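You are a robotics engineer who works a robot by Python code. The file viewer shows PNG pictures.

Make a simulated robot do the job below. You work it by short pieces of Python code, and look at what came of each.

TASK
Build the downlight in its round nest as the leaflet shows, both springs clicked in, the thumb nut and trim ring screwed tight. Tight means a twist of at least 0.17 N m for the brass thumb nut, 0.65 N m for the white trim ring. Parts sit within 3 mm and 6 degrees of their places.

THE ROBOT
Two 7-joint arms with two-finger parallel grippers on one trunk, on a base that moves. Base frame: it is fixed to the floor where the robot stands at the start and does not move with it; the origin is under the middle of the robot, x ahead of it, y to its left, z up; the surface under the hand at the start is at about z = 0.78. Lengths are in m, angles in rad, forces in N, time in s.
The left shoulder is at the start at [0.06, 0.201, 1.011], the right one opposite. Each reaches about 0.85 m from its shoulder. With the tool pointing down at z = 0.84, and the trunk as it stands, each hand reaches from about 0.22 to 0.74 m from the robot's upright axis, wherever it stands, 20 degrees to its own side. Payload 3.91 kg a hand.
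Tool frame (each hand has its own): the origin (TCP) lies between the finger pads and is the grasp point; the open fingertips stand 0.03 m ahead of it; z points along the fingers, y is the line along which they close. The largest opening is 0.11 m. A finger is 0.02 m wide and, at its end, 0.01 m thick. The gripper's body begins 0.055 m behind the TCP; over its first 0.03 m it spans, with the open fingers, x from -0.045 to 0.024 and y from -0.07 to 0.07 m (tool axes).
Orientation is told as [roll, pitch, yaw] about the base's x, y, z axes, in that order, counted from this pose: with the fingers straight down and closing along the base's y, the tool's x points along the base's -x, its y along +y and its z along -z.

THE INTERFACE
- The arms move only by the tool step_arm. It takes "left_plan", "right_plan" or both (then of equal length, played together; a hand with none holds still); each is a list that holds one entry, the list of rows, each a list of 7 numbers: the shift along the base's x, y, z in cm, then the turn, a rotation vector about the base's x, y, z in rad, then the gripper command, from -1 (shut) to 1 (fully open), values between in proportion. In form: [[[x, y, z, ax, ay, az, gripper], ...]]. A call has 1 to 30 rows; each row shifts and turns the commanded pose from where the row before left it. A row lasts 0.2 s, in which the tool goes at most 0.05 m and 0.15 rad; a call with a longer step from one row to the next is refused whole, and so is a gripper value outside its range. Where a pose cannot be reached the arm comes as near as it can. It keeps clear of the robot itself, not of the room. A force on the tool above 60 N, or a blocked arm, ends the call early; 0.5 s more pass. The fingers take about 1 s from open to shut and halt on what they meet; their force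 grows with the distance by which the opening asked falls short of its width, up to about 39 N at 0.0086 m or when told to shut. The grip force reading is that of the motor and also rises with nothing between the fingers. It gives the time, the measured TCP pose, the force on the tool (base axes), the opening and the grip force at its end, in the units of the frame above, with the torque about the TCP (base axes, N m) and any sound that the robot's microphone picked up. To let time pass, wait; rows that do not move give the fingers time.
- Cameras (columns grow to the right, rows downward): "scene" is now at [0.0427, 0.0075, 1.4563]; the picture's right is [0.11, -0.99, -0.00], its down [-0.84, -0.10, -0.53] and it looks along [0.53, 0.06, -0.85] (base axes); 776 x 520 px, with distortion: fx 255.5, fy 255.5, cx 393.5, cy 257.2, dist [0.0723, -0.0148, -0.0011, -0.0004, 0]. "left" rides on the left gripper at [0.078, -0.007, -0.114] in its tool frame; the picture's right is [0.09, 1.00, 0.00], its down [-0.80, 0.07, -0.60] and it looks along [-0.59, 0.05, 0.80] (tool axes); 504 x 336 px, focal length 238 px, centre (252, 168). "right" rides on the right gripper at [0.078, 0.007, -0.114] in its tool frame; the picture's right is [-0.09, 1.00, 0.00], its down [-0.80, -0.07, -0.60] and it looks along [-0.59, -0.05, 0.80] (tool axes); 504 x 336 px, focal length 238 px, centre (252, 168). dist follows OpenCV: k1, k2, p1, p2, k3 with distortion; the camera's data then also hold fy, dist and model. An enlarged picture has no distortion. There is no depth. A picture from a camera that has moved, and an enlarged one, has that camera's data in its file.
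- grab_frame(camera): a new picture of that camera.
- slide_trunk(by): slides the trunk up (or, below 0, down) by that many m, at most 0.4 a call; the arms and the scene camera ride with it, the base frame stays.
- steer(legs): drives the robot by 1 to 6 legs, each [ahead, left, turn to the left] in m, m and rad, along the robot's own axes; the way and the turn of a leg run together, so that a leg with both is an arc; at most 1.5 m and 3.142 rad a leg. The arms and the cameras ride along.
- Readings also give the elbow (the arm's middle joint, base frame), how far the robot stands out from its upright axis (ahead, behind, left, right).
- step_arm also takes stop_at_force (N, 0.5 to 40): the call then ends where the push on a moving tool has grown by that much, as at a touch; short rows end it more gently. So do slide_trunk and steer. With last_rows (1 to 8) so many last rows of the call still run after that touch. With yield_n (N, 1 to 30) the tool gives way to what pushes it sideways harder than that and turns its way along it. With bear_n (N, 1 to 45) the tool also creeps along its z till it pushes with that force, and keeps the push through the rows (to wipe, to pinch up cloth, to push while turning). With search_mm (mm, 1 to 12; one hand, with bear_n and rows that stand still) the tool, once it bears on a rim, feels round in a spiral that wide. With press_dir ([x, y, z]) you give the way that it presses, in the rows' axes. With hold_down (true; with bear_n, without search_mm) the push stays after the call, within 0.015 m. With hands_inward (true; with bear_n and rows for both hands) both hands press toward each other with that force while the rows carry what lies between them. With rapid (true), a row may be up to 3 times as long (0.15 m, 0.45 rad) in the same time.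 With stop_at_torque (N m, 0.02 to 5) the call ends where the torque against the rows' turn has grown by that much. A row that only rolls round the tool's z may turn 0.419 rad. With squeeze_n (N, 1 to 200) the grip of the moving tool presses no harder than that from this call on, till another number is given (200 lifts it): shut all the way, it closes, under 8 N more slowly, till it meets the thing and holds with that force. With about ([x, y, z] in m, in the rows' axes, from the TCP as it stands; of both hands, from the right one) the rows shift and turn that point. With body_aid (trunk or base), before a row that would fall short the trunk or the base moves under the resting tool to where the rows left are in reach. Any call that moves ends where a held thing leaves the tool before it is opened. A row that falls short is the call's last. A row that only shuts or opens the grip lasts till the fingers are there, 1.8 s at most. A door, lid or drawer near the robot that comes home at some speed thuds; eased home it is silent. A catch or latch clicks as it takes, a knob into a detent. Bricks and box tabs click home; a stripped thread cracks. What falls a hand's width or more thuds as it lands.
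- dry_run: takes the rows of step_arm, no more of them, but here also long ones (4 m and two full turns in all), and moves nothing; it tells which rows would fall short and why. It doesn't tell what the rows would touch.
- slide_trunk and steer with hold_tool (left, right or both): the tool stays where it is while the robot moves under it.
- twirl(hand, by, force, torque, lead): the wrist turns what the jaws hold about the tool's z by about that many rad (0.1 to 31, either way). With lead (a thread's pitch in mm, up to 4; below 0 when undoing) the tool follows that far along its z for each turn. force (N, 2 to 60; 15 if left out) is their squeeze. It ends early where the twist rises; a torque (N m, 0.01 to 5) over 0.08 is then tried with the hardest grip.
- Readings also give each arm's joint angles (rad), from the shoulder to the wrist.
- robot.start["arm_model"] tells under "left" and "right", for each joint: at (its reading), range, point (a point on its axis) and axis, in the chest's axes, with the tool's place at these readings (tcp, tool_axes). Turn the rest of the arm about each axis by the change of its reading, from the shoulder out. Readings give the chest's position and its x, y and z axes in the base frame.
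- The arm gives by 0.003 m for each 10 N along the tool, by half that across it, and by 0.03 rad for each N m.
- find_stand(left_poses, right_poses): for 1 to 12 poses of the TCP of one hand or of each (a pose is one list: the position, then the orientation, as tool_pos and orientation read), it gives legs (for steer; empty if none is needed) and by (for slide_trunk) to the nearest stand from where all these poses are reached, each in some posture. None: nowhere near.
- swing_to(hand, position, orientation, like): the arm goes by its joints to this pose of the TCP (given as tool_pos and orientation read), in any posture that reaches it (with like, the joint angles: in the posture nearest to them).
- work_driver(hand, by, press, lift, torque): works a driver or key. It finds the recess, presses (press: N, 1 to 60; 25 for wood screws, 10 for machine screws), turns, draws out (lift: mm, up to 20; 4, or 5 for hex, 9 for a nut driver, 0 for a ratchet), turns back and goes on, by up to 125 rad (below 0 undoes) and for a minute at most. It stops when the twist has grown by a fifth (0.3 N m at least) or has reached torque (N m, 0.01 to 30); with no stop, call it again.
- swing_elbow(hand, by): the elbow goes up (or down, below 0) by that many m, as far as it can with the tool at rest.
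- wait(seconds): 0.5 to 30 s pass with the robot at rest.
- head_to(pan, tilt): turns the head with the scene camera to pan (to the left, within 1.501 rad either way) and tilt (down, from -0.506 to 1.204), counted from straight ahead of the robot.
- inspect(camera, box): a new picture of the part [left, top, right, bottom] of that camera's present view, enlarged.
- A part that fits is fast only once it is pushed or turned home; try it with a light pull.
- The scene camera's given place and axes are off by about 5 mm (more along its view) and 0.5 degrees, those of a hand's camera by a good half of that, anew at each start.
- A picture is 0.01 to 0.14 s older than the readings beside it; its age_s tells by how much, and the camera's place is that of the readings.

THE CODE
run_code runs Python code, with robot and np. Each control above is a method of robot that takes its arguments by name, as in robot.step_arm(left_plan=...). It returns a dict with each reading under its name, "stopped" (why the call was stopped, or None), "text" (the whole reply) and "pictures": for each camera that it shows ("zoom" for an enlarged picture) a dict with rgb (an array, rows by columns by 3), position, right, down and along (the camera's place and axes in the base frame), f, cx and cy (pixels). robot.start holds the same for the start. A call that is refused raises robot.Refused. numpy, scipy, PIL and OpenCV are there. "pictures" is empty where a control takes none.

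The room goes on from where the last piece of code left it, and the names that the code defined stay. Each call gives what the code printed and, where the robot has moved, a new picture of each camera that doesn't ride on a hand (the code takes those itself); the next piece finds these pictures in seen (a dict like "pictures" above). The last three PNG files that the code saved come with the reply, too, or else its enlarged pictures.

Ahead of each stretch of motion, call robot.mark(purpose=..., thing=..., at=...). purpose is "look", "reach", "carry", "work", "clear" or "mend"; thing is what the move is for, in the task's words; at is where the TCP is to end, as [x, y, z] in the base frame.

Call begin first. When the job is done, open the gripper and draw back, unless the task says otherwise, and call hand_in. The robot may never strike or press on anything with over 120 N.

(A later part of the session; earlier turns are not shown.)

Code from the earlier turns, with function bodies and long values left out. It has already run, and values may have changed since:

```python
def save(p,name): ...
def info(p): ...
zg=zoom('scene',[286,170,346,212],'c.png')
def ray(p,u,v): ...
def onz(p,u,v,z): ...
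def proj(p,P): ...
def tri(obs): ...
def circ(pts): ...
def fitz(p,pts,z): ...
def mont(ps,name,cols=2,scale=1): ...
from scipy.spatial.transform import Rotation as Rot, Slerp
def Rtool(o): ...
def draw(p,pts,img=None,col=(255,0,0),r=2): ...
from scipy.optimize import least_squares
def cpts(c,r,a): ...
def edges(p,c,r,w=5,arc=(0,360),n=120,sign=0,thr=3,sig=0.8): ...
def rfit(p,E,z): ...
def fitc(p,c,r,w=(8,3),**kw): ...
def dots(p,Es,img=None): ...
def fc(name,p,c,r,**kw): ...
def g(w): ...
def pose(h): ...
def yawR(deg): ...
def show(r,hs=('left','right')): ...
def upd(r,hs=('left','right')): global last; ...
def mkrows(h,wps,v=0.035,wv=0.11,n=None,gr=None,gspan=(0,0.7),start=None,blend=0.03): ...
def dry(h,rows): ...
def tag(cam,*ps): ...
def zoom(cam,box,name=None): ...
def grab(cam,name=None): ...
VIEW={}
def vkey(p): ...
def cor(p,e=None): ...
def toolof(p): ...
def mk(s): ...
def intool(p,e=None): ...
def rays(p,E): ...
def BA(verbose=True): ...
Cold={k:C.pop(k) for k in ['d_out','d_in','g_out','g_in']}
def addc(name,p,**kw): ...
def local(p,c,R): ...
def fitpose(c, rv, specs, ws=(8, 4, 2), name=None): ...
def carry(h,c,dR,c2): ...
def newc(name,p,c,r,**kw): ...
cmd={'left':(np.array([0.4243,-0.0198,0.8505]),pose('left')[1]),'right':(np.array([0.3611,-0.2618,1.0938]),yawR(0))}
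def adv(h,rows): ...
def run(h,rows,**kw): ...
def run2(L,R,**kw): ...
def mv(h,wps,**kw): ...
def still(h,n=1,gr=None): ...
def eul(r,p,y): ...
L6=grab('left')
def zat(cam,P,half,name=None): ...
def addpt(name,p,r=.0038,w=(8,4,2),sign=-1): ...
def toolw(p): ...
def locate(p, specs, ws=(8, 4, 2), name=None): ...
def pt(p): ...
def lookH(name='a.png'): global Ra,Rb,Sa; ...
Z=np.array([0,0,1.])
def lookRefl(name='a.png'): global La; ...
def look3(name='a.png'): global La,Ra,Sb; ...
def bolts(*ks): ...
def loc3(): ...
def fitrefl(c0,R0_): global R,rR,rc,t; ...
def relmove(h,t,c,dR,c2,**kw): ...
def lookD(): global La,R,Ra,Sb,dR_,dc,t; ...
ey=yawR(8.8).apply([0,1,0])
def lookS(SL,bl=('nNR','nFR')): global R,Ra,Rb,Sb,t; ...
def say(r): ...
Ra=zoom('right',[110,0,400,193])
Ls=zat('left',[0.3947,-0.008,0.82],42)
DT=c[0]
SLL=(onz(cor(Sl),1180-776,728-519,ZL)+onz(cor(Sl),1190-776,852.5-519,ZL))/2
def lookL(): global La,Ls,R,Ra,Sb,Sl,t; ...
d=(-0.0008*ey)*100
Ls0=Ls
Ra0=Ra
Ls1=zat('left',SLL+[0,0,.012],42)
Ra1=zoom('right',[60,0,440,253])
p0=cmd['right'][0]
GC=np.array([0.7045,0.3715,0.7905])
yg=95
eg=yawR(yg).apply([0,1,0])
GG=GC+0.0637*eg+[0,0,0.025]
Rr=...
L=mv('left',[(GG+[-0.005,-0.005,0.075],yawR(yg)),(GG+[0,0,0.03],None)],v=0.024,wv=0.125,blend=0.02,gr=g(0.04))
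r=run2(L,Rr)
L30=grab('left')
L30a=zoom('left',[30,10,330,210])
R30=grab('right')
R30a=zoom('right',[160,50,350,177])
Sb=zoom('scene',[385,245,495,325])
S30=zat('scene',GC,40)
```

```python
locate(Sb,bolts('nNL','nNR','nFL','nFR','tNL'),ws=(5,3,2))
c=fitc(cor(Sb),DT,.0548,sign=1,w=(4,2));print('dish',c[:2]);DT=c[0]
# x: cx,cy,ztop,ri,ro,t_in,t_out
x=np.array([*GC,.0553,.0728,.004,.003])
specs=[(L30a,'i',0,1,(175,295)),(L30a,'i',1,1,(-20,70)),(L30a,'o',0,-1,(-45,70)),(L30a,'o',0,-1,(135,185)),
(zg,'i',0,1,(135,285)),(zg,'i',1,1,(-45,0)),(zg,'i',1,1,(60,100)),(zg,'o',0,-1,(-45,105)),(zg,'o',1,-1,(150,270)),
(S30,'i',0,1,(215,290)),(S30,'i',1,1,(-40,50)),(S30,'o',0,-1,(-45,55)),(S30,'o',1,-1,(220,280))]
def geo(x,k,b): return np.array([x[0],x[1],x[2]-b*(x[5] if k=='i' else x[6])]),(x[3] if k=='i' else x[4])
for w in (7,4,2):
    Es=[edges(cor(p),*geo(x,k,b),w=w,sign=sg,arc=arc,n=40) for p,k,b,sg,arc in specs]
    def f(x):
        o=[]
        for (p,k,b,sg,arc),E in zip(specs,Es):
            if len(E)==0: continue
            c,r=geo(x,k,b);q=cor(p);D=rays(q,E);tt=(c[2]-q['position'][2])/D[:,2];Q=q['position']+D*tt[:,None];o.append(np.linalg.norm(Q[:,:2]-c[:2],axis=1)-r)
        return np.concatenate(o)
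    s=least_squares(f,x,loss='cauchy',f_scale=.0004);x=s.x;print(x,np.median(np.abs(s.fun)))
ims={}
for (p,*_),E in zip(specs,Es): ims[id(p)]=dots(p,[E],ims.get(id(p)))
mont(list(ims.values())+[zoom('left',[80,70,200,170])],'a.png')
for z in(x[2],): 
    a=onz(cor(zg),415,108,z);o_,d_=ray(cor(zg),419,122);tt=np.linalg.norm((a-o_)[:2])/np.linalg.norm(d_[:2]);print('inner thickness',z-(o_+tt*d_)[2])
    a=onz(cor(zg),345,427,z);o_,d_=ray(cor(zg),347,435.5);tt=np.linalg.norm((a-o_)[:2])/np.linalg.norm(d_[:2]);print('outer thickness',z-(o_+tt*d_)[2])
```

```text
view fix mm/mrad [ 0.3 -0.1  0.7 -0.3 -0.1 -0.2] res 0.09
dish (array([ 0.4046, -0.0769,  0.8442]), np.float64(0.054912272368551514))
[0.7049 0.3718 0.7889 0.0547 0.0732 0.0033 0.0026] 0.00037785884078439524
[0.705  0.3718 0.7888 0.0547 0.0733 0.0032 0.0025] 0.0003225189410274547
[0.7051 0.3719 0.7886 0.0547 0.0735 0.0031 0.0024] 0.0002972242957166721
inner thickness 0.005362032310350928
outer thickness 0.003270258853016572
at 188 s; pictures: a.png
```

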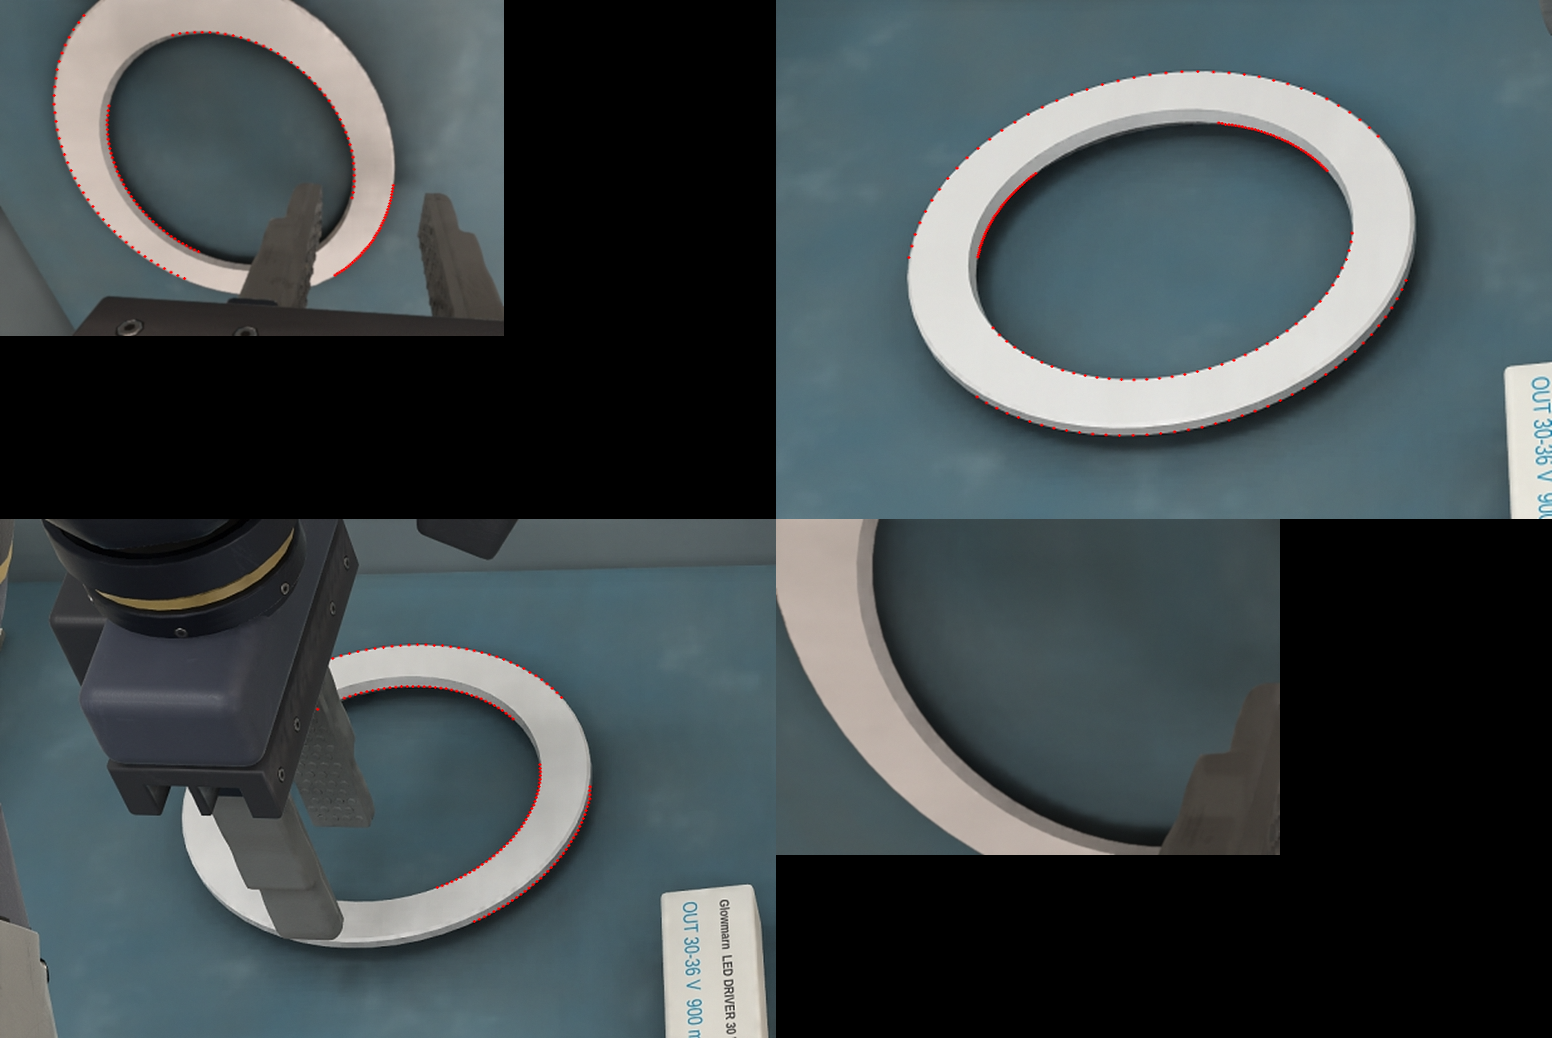

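```python
GC=np.array([0.7050,0.3718,0.7892])
t,R=pt(L30a)
c1=fitc(cor(L30a),GC,.0733,sign=-1,w=(4,2),arc=(-100,70));print(c1[:2])
GG=GC+0.0637*eg+[0,0,0.03-0.005]
d=GG-t
r=run('left',mv('left',[(cmd['left'][0]+d,None)],v=0.013))
La=zoom('left',[10,0,340,220]);im=locate(La,[(GC-[0,0,.0005],.0735,-1,(-80,60)),(GC-[0,0,.0005],.0548,1,(190,295))],ws=(7,4,2));t,R=pt(La);print('off',t-GG)
if np.abs(t-GG).max()<0.002 and abs(t[2]-GG[2])<0.0013:
    r=run('left',still('left',1,-1),squeeze_n=200)
    Lb=zoom('left',[10,0,340,220]);mont([im,Lb,zat('scene',GC,40)],'a.png')
else: mont([im],'a.png')
```

```text
tool by camera [0.6417 0.3673 0.8458] [-0.03  0.03 94.77]
(array([0.7055, 0.3729, 0.7892]), np.float64(0.07339944080521839))
t 189.3 stopped: None | [("left joints allow a turn about the tool's z of", [4.887, -2.094])]
  left [0.6396 0.3665 0.8134] rpy° [ 0.   -0.06 94.82] F [0.7, 0.5, -0.1] M [0.01, 0.02, -0.03] w 0.0395 gf 0.1 q [0.049, 0.941, -0.457, 1.159, 0.038, 0.983, 1.325]
   cmd [0.6409 0.3649 0.8139] [-0. -0. 95.]
view fix mm/mrad [-0.4  0.9  0.5  1.   0.3  0.1] res 0.12
tool by camera [0.6414 0.366  0.8127] [ 0.1   0.03 94.81]
off [-0.0001 -0.0002 -0.0015]
at 189 s; pictures: scene, a.png
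```

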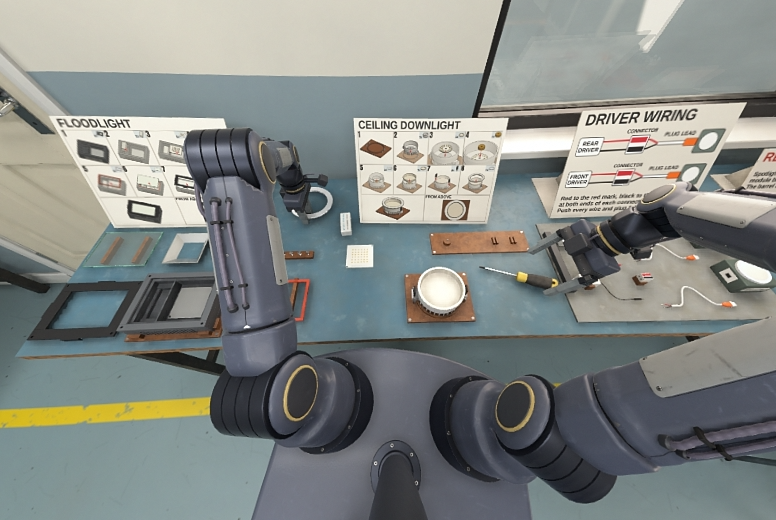

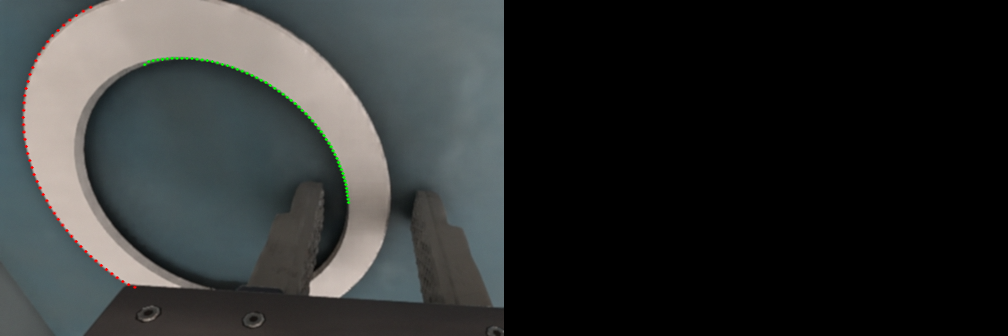

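```python
r=run('left',[[0,0,0.13,0,0,0,g(0.03)]]+still('left',1,-1),squeeze_n=200)
Lg=zoom('left',[10,0,340,220]);im=locate(Lg,[(GC-[0,0,.0005],.0735,-1,(-80,60)),(GC-[0,0,.0005],.0548,1,(190,295))],ws=(7,4,2));t,R=pt(Lg);print('off',t-GG)
gc_t=R.inv().apply(GC-t);print(gc_t)
y0=95
T=np.array([DT[0],DT[1],0.8442+0.011+0.012])-yawR(y0).apply(gc_t);print(T)
p0=cmd['left'][0]
rows=mv('left',[(p0+[0,0,0.06],None),(p0+[-0.12,-0.04,0.10],None),(T+[0.03,0.10,0.025],yawR(y0)),(T+[0,0,0.022],None),(T,None)],v=0.026,blend=0.02)
print(len(rows),np.linalg.norm(np.array(rows)[:,:3],axis=1).max())
def orbit(p,c,ang,n,dz=0,gr=-1):
    out=[];p=np.array(p,float);c=np.array(c,float)
    for i in range(n):
        q=c+Rot.from_rotvec([0,0,ang/n]).apply(p-c);q[2]=p[2]+dz/n
        out.append([*map(float,(q-p)*100),0,0,ang/n,gr]);p=q
    return out
dry('left',mv('left',[(p0+[-0.12,-0.04,0.10],None),(T+[0,0,0.022],yawR(y0)),(T-[0,0,.017],None)],n=12)+orbit(T,DT,-np.radians(270),18))
mont([im,zat('scene',GC,40)],'a.png')
```

```text
t 190.4 stopped: None | [("left joints allow a turn about the tool's z of", [4.887, -2.094])]
  left [0.6392 0.3665 0.8154] rpy° [ 0.   -0.11 95.23] F [0.1, 0.8, 0.5] M [0.02, -0.01, -0.04] w 0.0177 gf 39.1 q [0.047, 0.939, -0.459, 1.159, 0.04, 0.986, 1.333]
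   cmd [0.6409 0.3649 0.8152] [-0. -0. 95.]
view fix mm/mrad [-2.1 -1.7 -1.1  1.4 -0.4  0.2] res 0.09
tool by camera [0.6419 0.3656 0.8144] [ 0.12  0.09 95.34]
off [ 0.0004 -0.0006  0.0002]
[ 0.0003 -0.0635 -0.025 ]
[ 0.3414 -0.0827  0.8922]
28 2.5427132465742557
every row is in reach
at 190 s; pictures: scene, a.png
```

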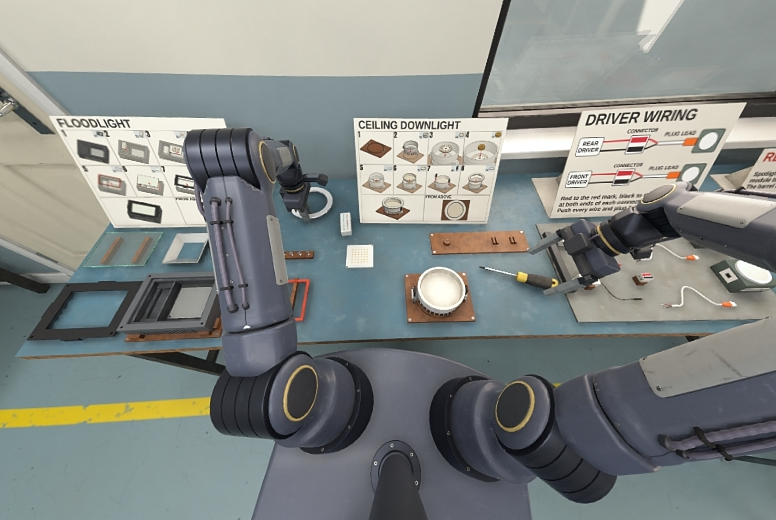

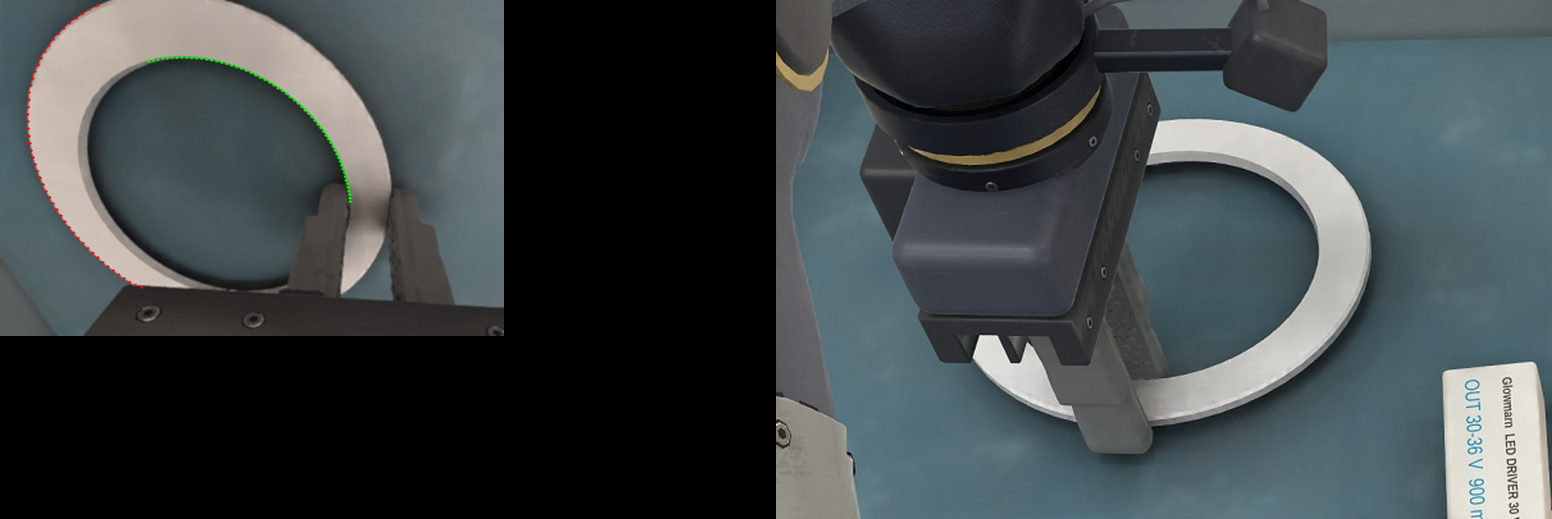

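```python
robot.mark(purpose='carry',thing='white trim ring',at=[T[0],T[1],0.877])
r=run('left',rows)
def picsG():
    global La,Ra,Sb,t,R
    La=zoom('left',[10,0,400,260]);Ra=zoom('right',[170,80,350,200]);Sb=zoom('scene',[385,245,495,325])
picsG();mont([La,Ra,Sb],'a.png')
```

```text
t 196.3 stopped: None | [("left joints allow a turn about the tool's z of", [6.283, -0.873])]
  left [ 0.3406 -0.0823  0.8947] rpy° [ 0.11 -0.11 95.23] F [-0.2, 0.0, -0.1] M [-0.01, 0.02, -0.01] w 0.0177 gf 38.7 q [-1.194, 0.726, -0.333, 1.934, 0.012, 0.792, 2.564]
   cmd [ 0.3414 -0.0827  0.8922] [ 0.  0. 95.]
at 196 s; pictures: scene, a.png
```

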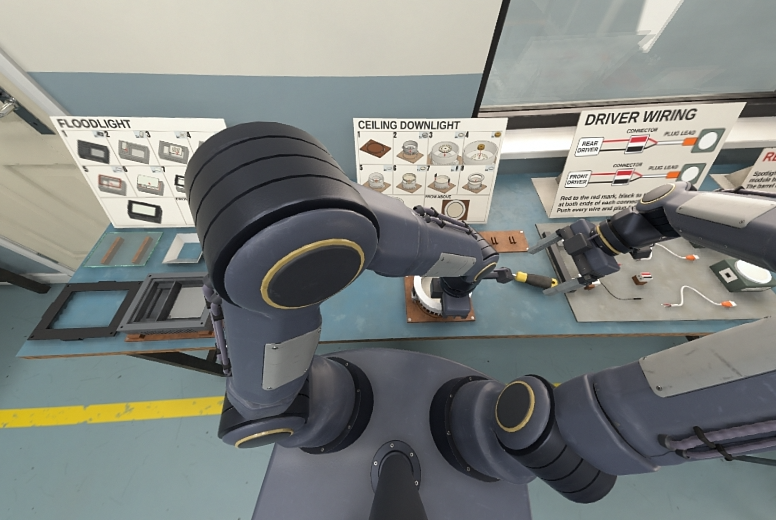

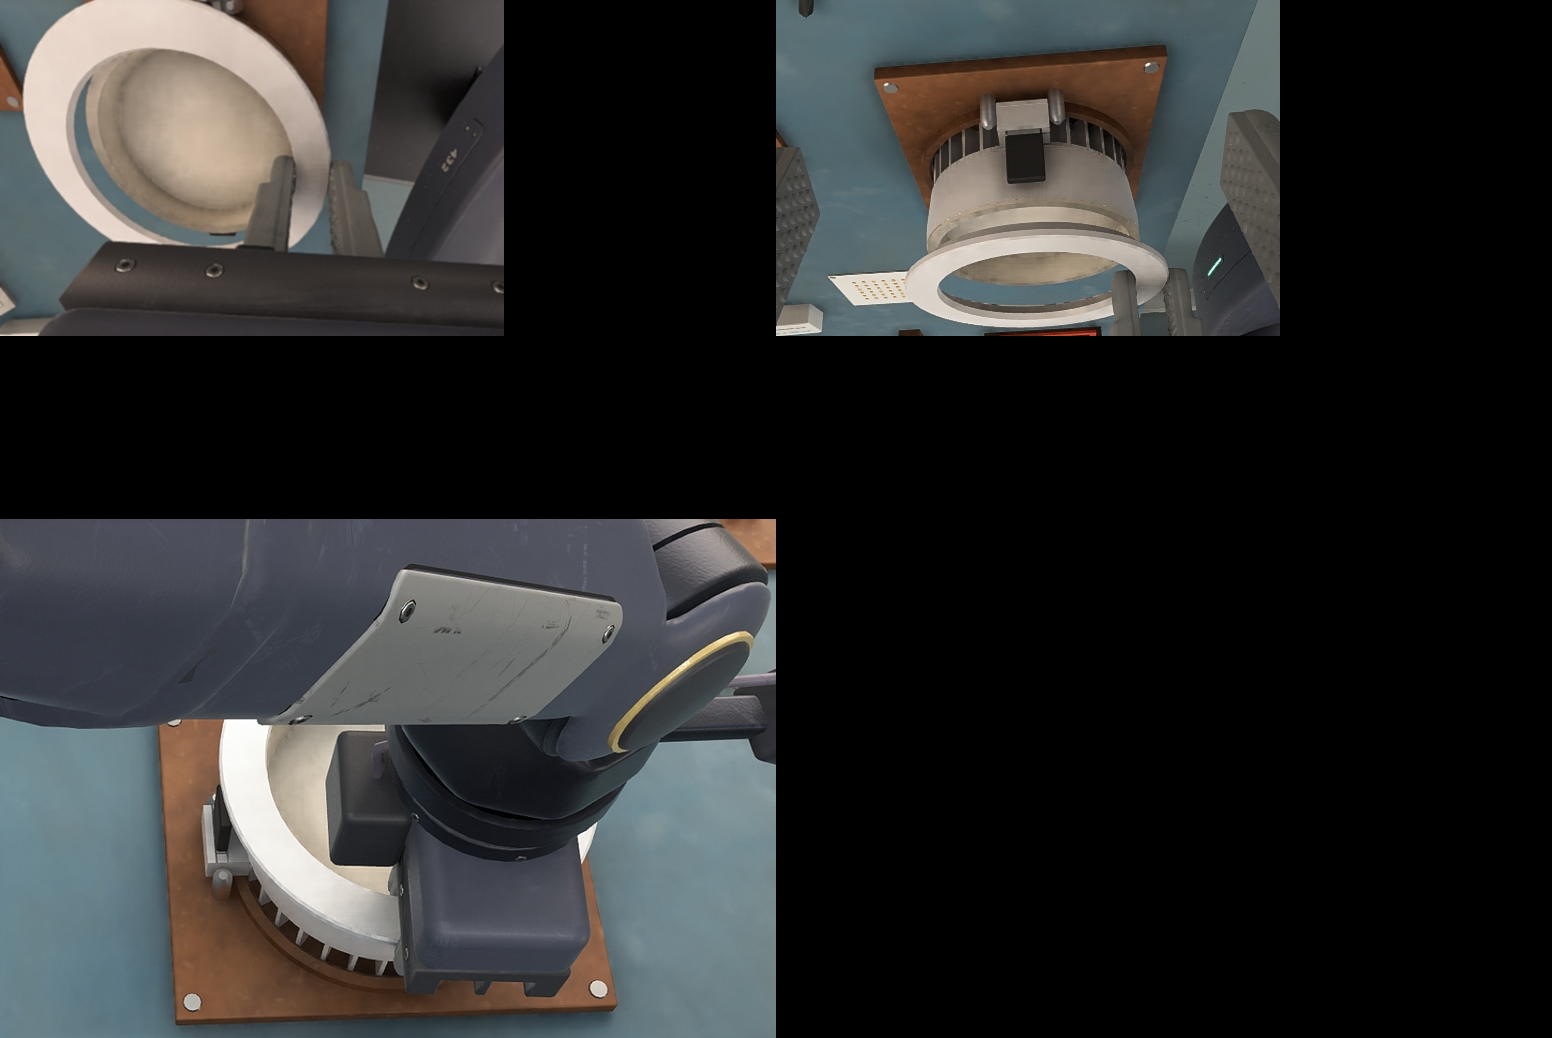

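```python
def locG(name='b.png',arcs=((10,80),(110,135))):
    global t,R
    o=[locate(La,[(DT,.0607,-1,a) for a in arcs]+bolts('tNL'),ws=(6,3,2)),locate(Ra,bolts('nNR','nFR'),ws=(6,3,2)),locate(Sb,bolts('nNL','nNR'),ws=(6,3,2))]
    t,R=pt(La)
    if name: mont(o,name)
def fitG(c0,rv,name='a.png',ws=(8,4,2)):
    return fitpose(c0,rv,[(La,.0735,-.0005,-1,(-50,55)),(La,.0548,-.0005,1,(215,310)),(Ra,.0735,-.0005,-1,(20,120)),(Sb,.0548,-.0005,1,(85,170)),(Sb,.0735,-.0005,-1,(70,95))],ws=ws,name=name)
locG()
gc,gR=fitG(t+R.apply(gc_t),[0,0]);print(gc-DT,t+R.apply(gc_t)-DT)
Rz=zoom('right',[205,140,325,205],'c.png')
```

```text
view fix mm/mrad [ 0.1 -0.  -0.2 -0.   1.1  1.9] res 0.06
view fix mm/mrad [-1.5 -1.3 -0.2  0.7 -0.7 -0.3] res 0.21
view fix mm/mrad [ 0.2  0.1  0.4  0.  -0.1 -0.5] res 0.08
tool by camera [ 0.3413 -0.0836  0.8942] [ 0.35 -0.2  95.29]
centre [ 0.4045 -0.0775  0.8686] tilt° [0.48 0.27] med res mm 0.11
[-0.0001 -0.0006  0.0244] [-0.0003 -0.0004  0.0246]
at 196 s; pictures: b.png, a.png, c.png
```

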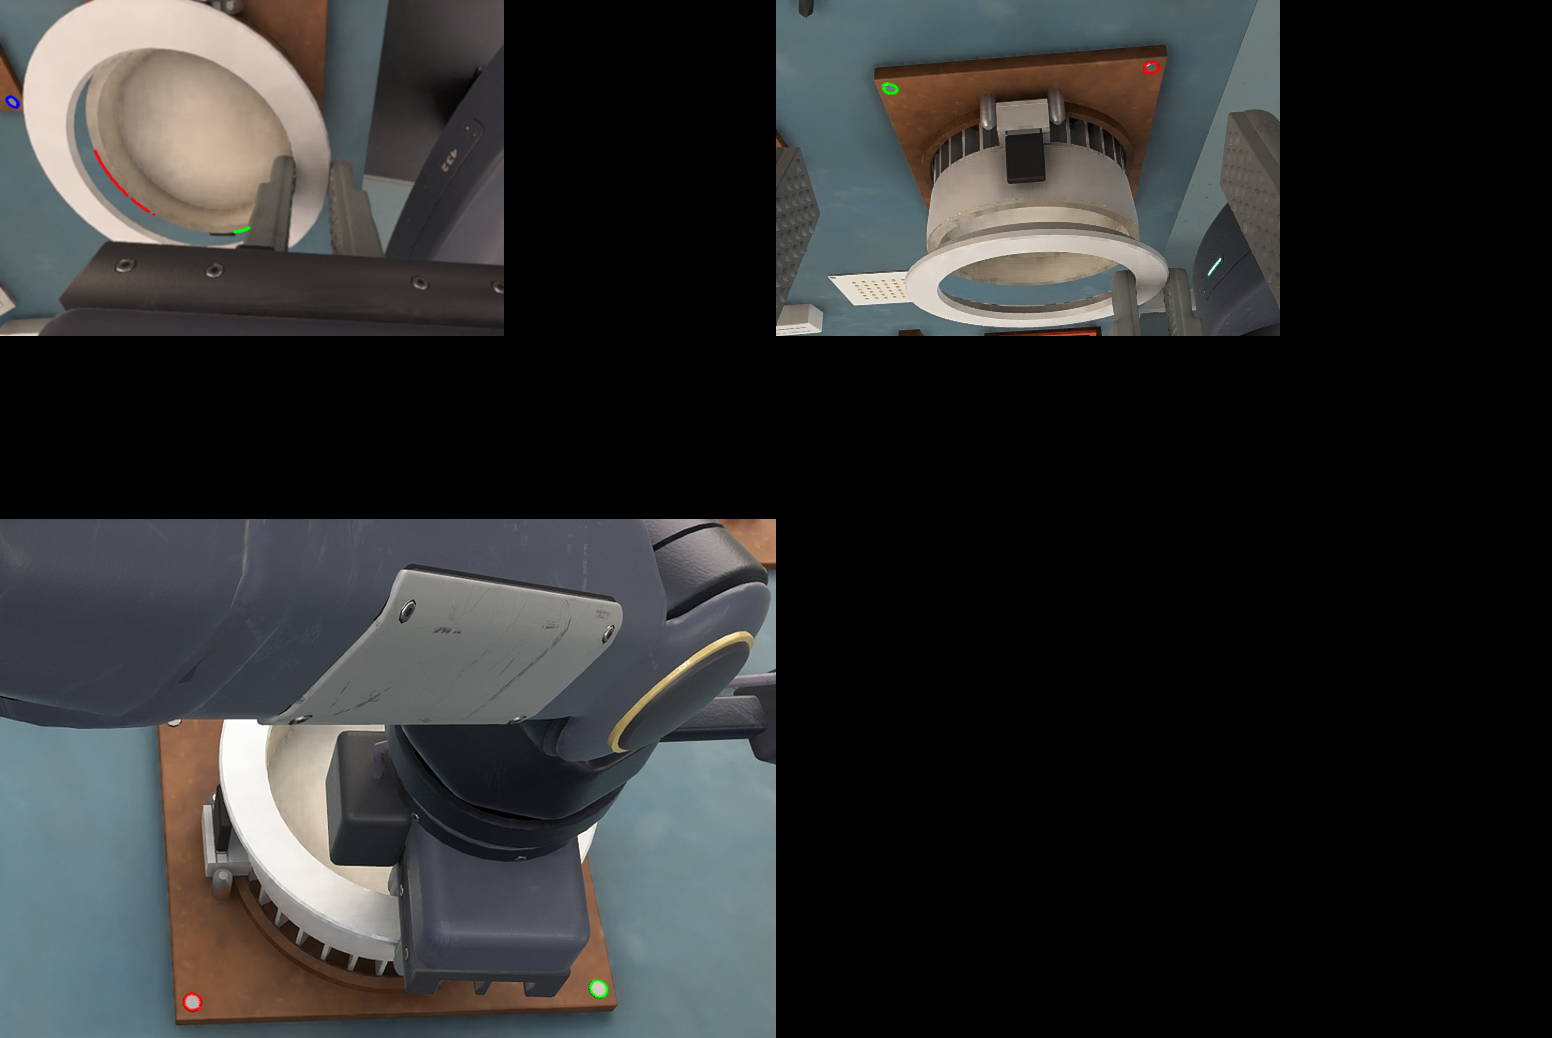

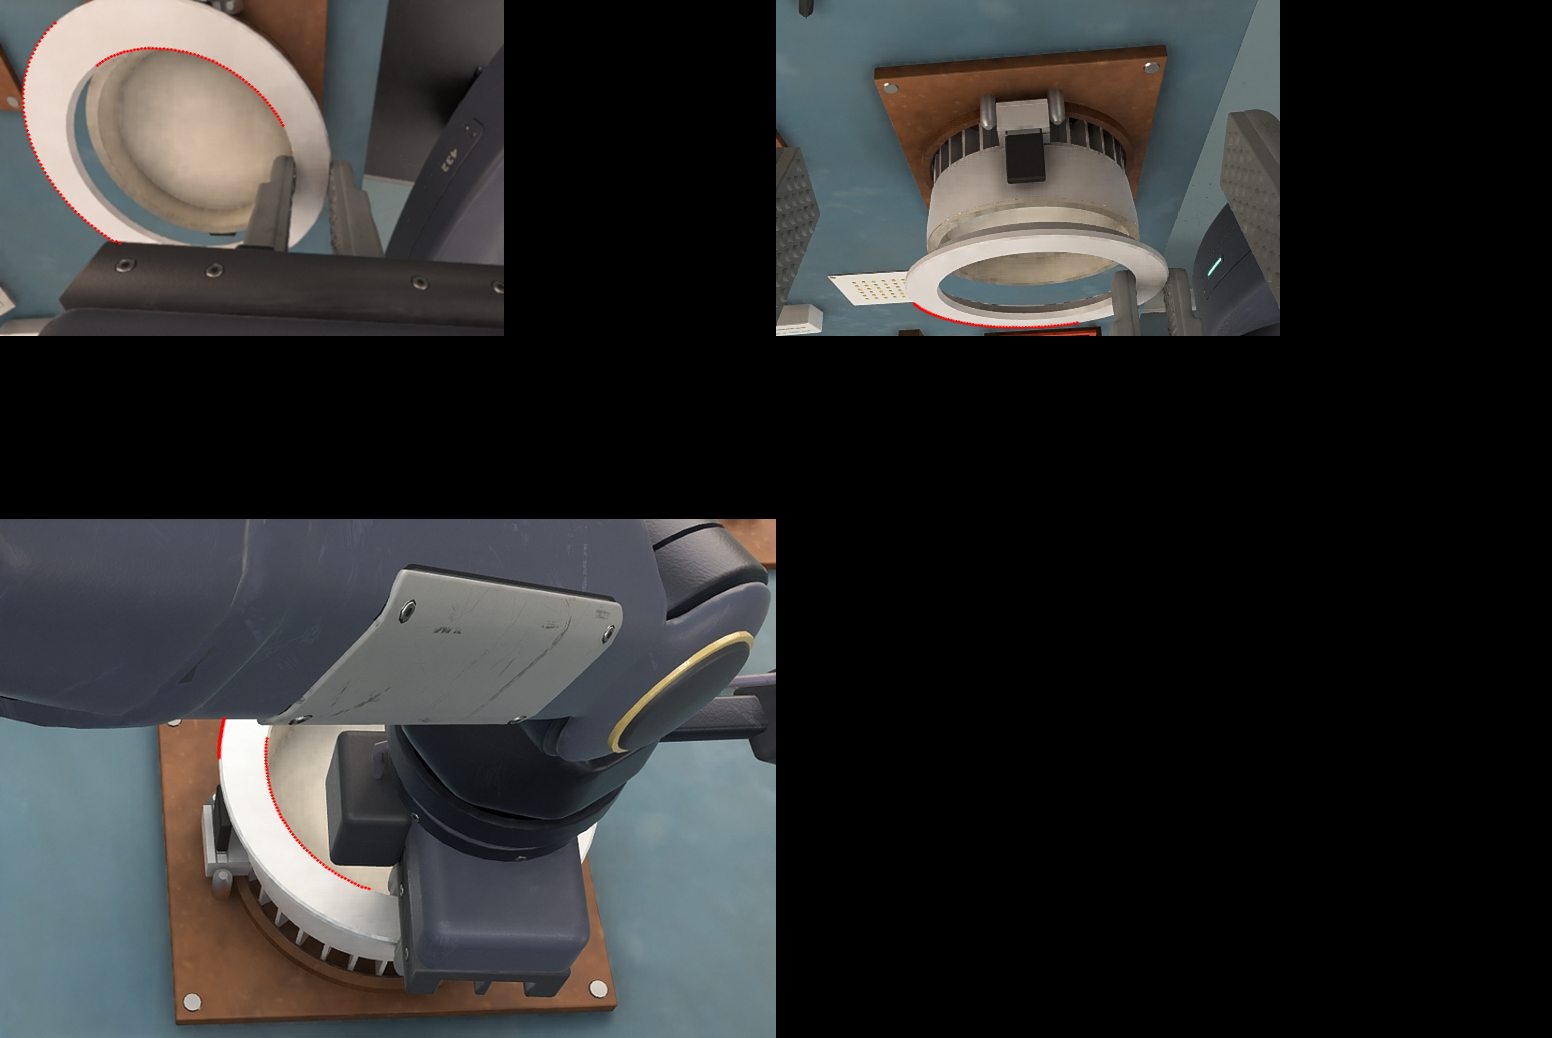

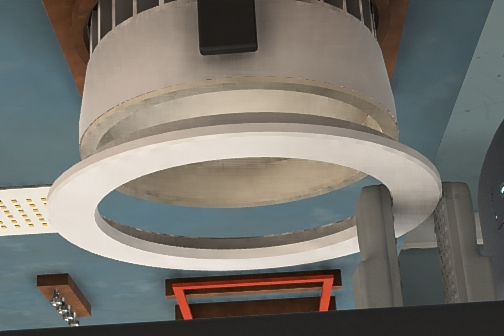

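```python
gc_t=R.inv().apply(gc-t);gR_t=R.inv()*gR
def chkG():
    global gc,gR
    picsG();locG(None,arcs=((30,80),));gc,gR=fitG(t+R.apply(gc_t),(R*gR_t).as_rotvec(),ws=(6,3,2));print('ring - dish top',(gc-DT)*1e3)
rows=relmove('left',t,gc,Rot.from_rotvec(-0.7*gR.as_rotvec()),[DT[0]+0.0002,DT[1],0.8572],n=3)
r=run('left',rows,stop_at_force=3)
chkG()
if np.linalg.norm((gc-DT)[:2])<0.0008 and not r['stopped']:
    r=run('left',[[0,0,-0.13,0,0,0,-1]]*8,stop_at_force=4);say(r)
    chkG()
Rz=zoom('right',[205,130,325,205],'c.png')
```

```text
t 197.3 stopped: None | [("left joints allow a turn about the tool's z of", [6.283, -0.873])]
  left [ 0.3415 -0.0816  0.8813] rpy° [-0.23  0.34 94.82] F [0.7, 0.4, -0.4] M [0.02, 0.03, -0.04] w 0.0177 gf 39.2 q [-1.185, 0.747, -0.33, 1.957, 0.014, 0.738, 2.552]
   cmd [ 0.3417 -0.082   0.8807] [-0.16  0.35 95.  ]
view fix mm/mrad [-2.2  2.3 -1.  -0.6 -0.5 -0.4] res 0.14
view fix mm/mrad [-1.4 -1.3 -0.2  0.7 -0.7 -0.2] res 0.19
view fix mm/mrad [ 0.2  0.1  0.5  0.  -0.1 -0.6] res 0.08
tool by camera [ 0.3428 -0.0806  0.885 ] [-0.24  0.28 94.96]
centre [ 0.4077 -0.0744  0.8565] tilt° [ 0.32 -1.97] med res mm 0.2
ring - dish top [ 3.0751  2.504  12.2539]
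at 197 s; pictures: scene, a.png, c.png
```

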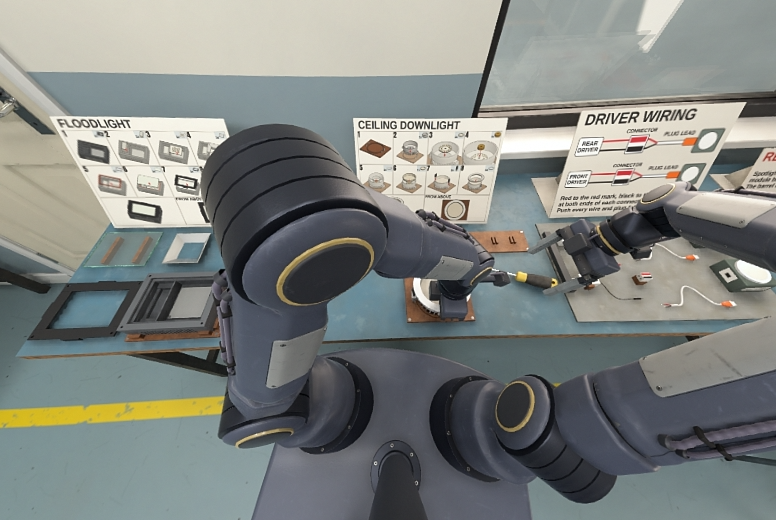

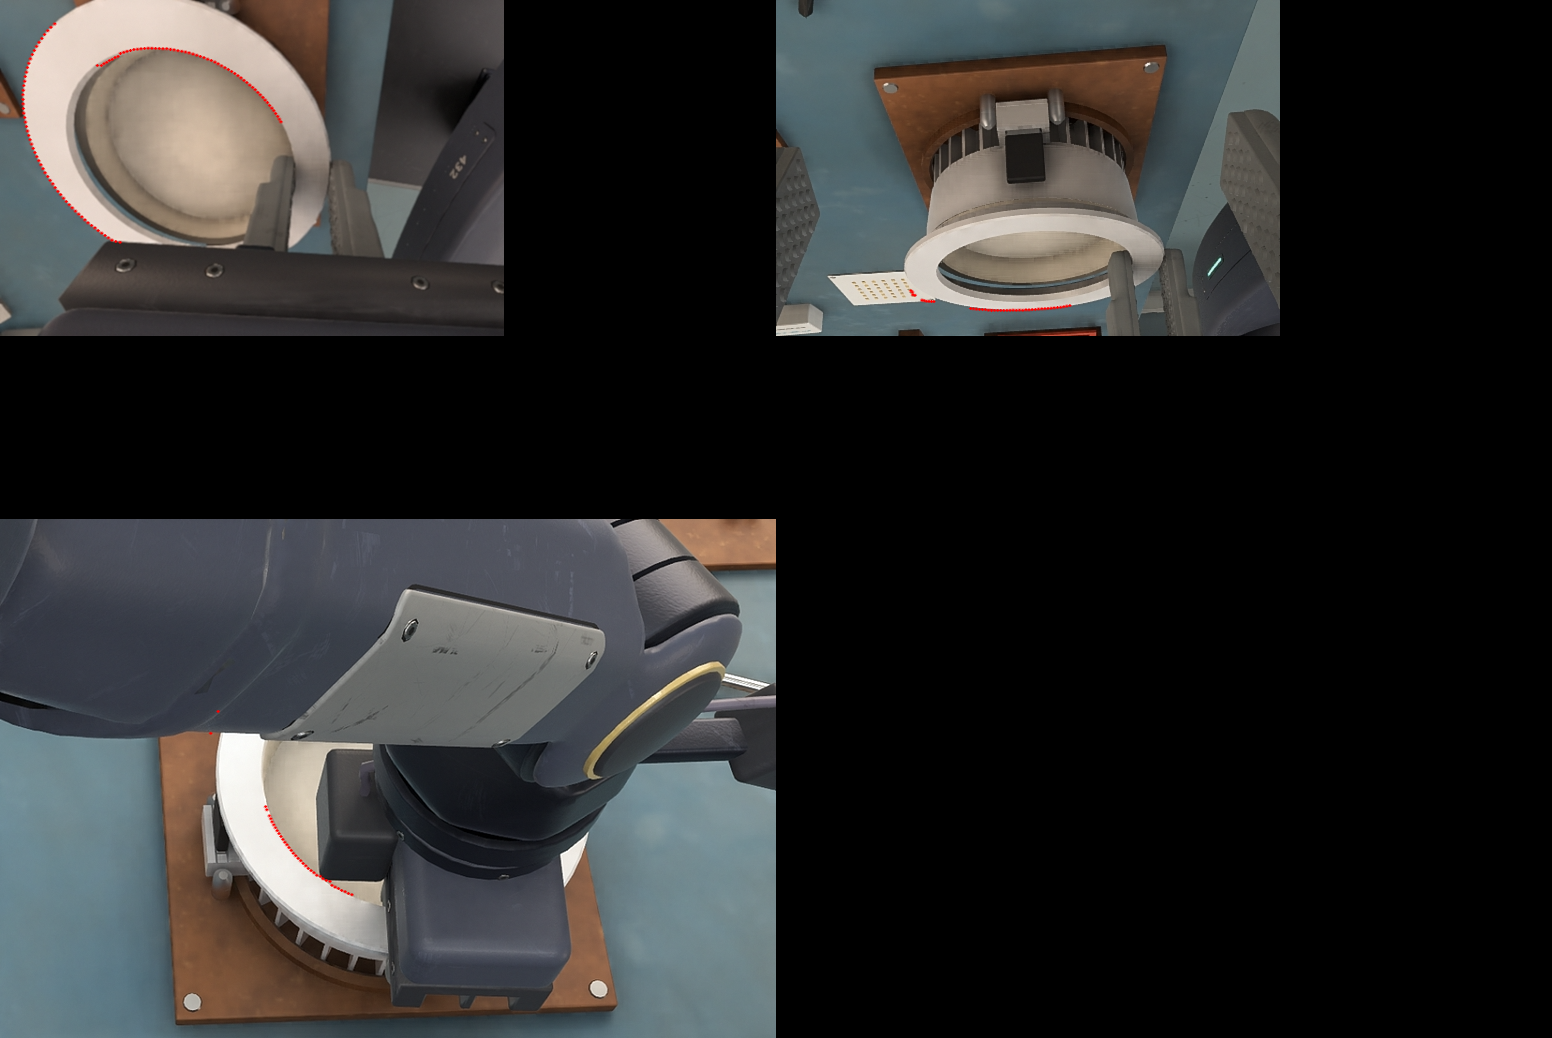

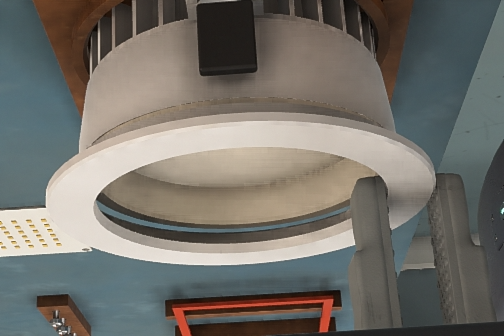

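```python
def fitG2(c0,rv,name='a.png',ws=(7,4,2),sc=True):
    global Ra,Sb,Rz
    Ra=zoom('right',[170,80,350,200]);Sb=zoom('scene',[385,245,495,325]);Rz=zoom('right',[205,125,325,205])
    locate(Ra,bolts('nNR','nFR'),ws=(6,3,2));locate(Sb,bolts('nNL','nNR'),ws=(6,3,2))
    sp=[(Rz,.0735,-.0007,-1,(55,125)),(Rz,.0735,-.0035,-1,(-50,-25)),(Rz,.0735,-.0007,-1,(-10,10))]
    if sc: sp+=[(Sb,.0548,-.0005,1,(100,160)),(Sb,.0735,-.0035,-1,(118,165))]
    return fitpose(c0,rv,sp,ws=ws,name=name)
gc,gR=fitG2([DT[0],DT[1],0.857],[0,0]);print((gc-DT)*1e3)
print(fitc(cor(Sb),gc-[0,0,.0005],.0548,sign=1,w=(3,2),arc=(95,165))[:2])
VIEW.pop(vkey(La));t,R=pt(La);print(t+R.apply(gc_t)-DT)
Lz=zoom('left',[50,50,230,190]);im=locate(Lz,[(DT,.0548,-1,(10,120))],ws=(7,4,2));t,R=pt(Lz);print(t+R.apply(gc_t)-DT);mont([im],'b.png',cols=1,scale=1.5)
```

```text
view fix mm/mrad [-1.4 -1.3 -0.2  0.7 -0.7 -0.1] res 0.18
view fix mm/mrad [ 0.2  0.1  0.5  0.  -0.1 -0.6] res 0.09
centre [ 0.4042 -0.0773  0.8575] tilt° [-0.25 -0.31] med res mm 0.21
[-0.4321 -0.4241 13.3319]
(array([ 0.404 , -0.0762,  0.857 ]), np.float64(0.0540673123020602))
tool by camera [ 0.3408 -0.0824  0.8828] [-0.2   0.31 94.96]
[-0.0004  0.      0.0135]
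view fix mm/mrad [-0.4 -1.1  0.2  0.3 -0.1  0.1] res 0.01
tool by camera [ 0.3413 -0.0831  0.8819] [-0.21  0.33 94.95]
[ 0.0001 -0.0007  0.0127]
at 197 s; pictures: a.png, b.png
```

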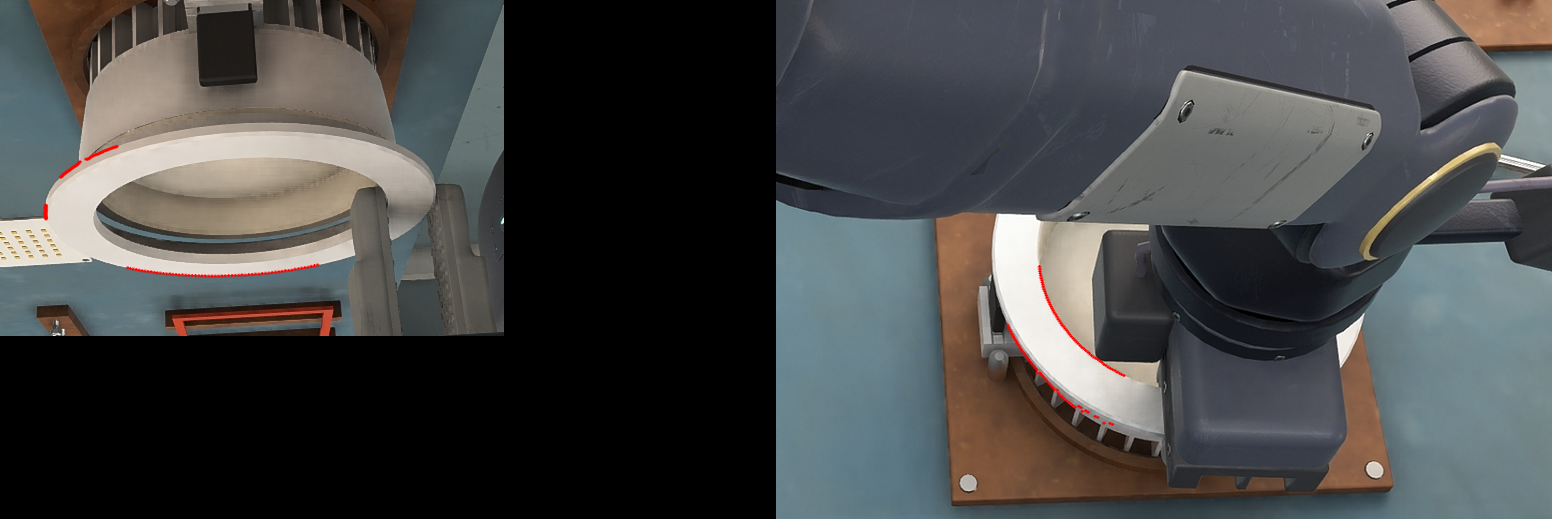

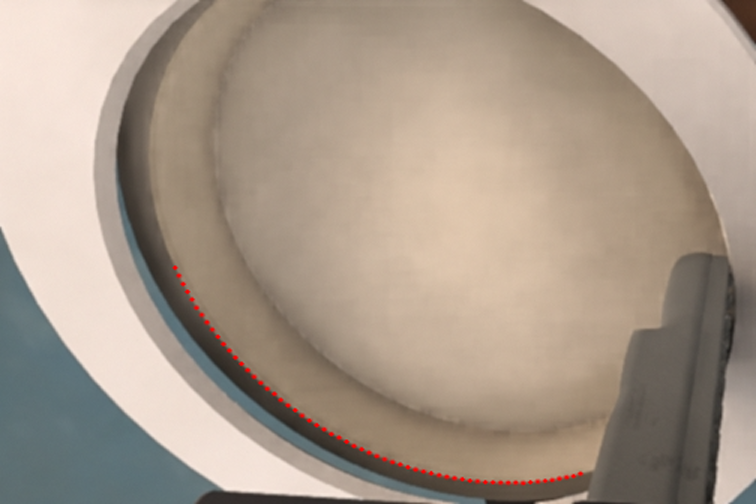

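```python
r=run('left',[[0.01,0.03,-0.13,0,0,0,-1]]+[[0,0,-0.13,0,0,0,-1]]*7,stop_at_force=4);say(r)
t,R=pose('left')
gc,gR=fitG2([DT[0],DT[1],t[2]-0.025],[0,0]);print((gc-DT)*1e3)
Lz=zoom('left',[50,50,230,190]);La=zoom('left',[10,0,400,260]);mont([Lz,La],'b.png')
```

```text
t 198.8 stopped: stopped in row 5 (left hand): the force on the tool changed by as much as was asked; the commanded pose now lies on the row's line, as far along as the tool got | [("left joints allow a turn about the tool's z of", [6.283, -0.873]), ('stopped in row 5 (left hand)', "the force on the tool changed by as much as was asked; the commanded pose now lies on the row's line, as far along as the tool got")]
  left [ 0.3412 -0.0826  0.8778] rpy° [-0.23  0.34 94.82] F [0.1, 0.2, -0.2] M [0.03, 0.06, 0.04] w 0.0177 gf 39.0 q [-1.162, 0.756, -0.305, 1.957, -0.009, 0.726, 2.571]
   cmd [ 0.3412 -0.0826  0.8778] [-0.23  0.34 94.82]
["stopped in row 5 (left hand): the force on the tool changed by as much as was asked; the commanded pose now lies on the row's line, as far along as the tool got"]
view fix mm/mrad [-1.4 -1.3 -0.3  0.7 -0.8  0. ] res 0.19
view fix mm/mrad [ 0.2  0.1  0.5  0.  -0.1 -0.6] res 0.09
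centre [ 0.4047 -0.0781  0.8528] tilt° [0.05 0.  ] med res mm 0.17
[ 0.0434 -1.1843  8.5658]
at 199 s; pictures: scene, a.png, b.png
```

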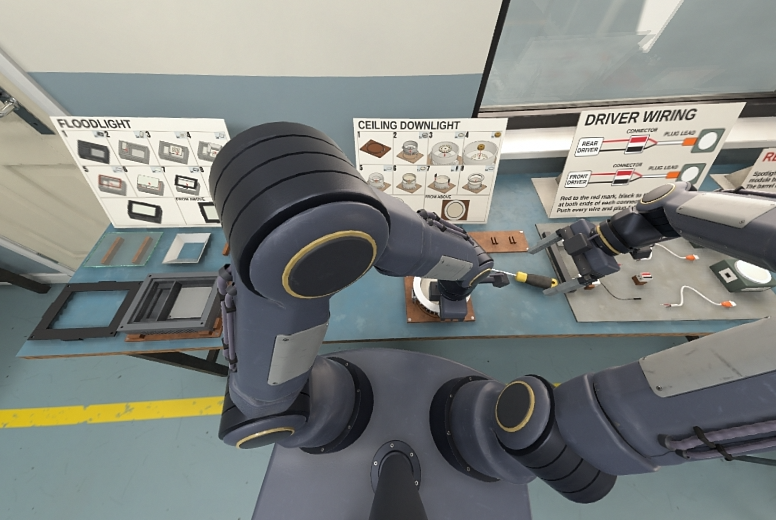

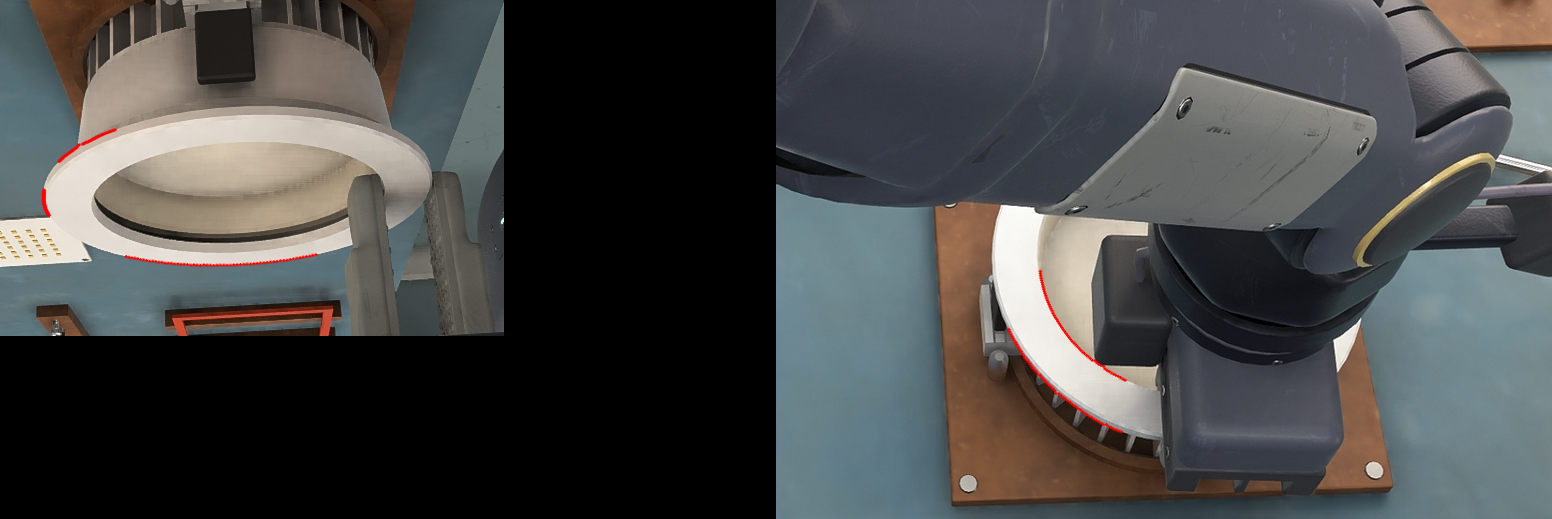

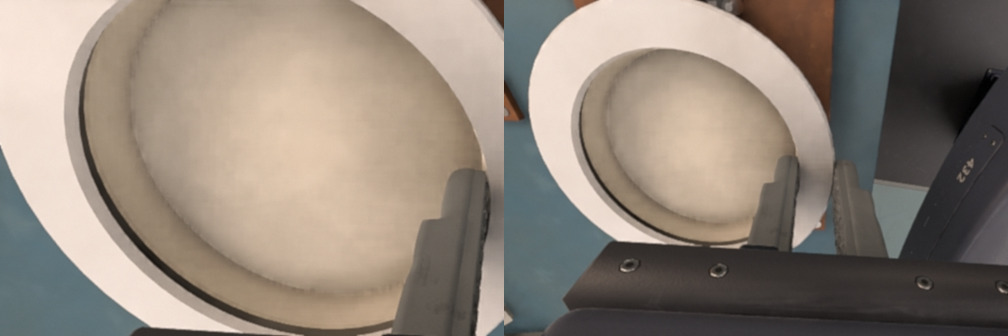

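```python
def tq(r):
    t,R=pose('left');a=-R.apply(gc_t);a[2]=0
    Fv=np.array(r.get('left_mean force',r['left_ft_force']));M=np.array(r['left_moment'])
    er=a/np.linalg.norm(a);et=np.cross(Z,er)
    print('  axis torque %.2f (Mz %.2f, Ft %.1f) Fr %.1f Fz %.1f  Mr %.2f Mt %.2f'%(M[2]+np.cross(a,Fv)[2],M[2],Fv@et,Fv@er,Fv[2],M@er,M@et),'centre by tool',t+R.apply(gc_t))
def turn(deg,pitch,extra=0,step=0.14,**kw):
    p,R=cmd['left'];c=p+yawR(R.as_euler('xyz',degrees=True)[2]).apply(gc_t)
    n=int(np.ceil(np.radians(abs(deg))/step))
    r=run('left',orbit(p,c,-np.radians(deg),n,dz=-pitch*deg/360-extra),**kw);say(r);tq(r);return r
print(gc_t)
robot.mark(purpose='work',thing='white trim ring',at=[0.4046,-0.140,0.876])
r=turn(60,0.0015,extra=0.0006,stop_at_force=12,stop_at_torque=0.5)
gc,gR=fitG2(gc,[0,0]);print((gc-DT)*1e3)
Lz=zoom('left',[50,50,230,190]);La=zoom('left',[10,0,400,260]);mont([Lz,La],'b.png')
```

```text
[ 0.0001 -0.0636 -0.0253]
t 201.8 stopped: None | [("left joints allow a turn about the tool's z of", [5.411, -2.443])]
  left [ 0.3699 -0.0244  0.8766] rpy° [-0.17  0.46 34.95] F [-2.3, 1.4, 1.1] M [-0.02, -0.04, -0.04] w 0.0177 gf 38.4 q [-0.826, 0.646, -0.087, 2.037, -0.293, 0.723, 1.607]
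   cmd [ 0.3682 -0.025   0.877 ] [-0.23  0.34 34.82]
[]
  axis torque 0.03 (Mz -0.04, Ft 1.1) Fr 2.5 Fz 1.1  Mr -0.02 Mt 0.04 centre by tool [ 0.4063 -0.0767  0.8515]
view fix mm/mrad [-1.4 -1.3 -0.3  0.7 -0.8  0. ] res 0.2
view fix mm/mrad [ 0.2  0.   0.3  0.1 -0.  -0.3] res 0.1
centre [ 0.405  -0.078   0.8526] tilt° [-0.02  0.29] med res mm 0.11
[ 0.3876 -1.1267  8.3801]
at 202 s; pictures: scene, a.png, b.png
```

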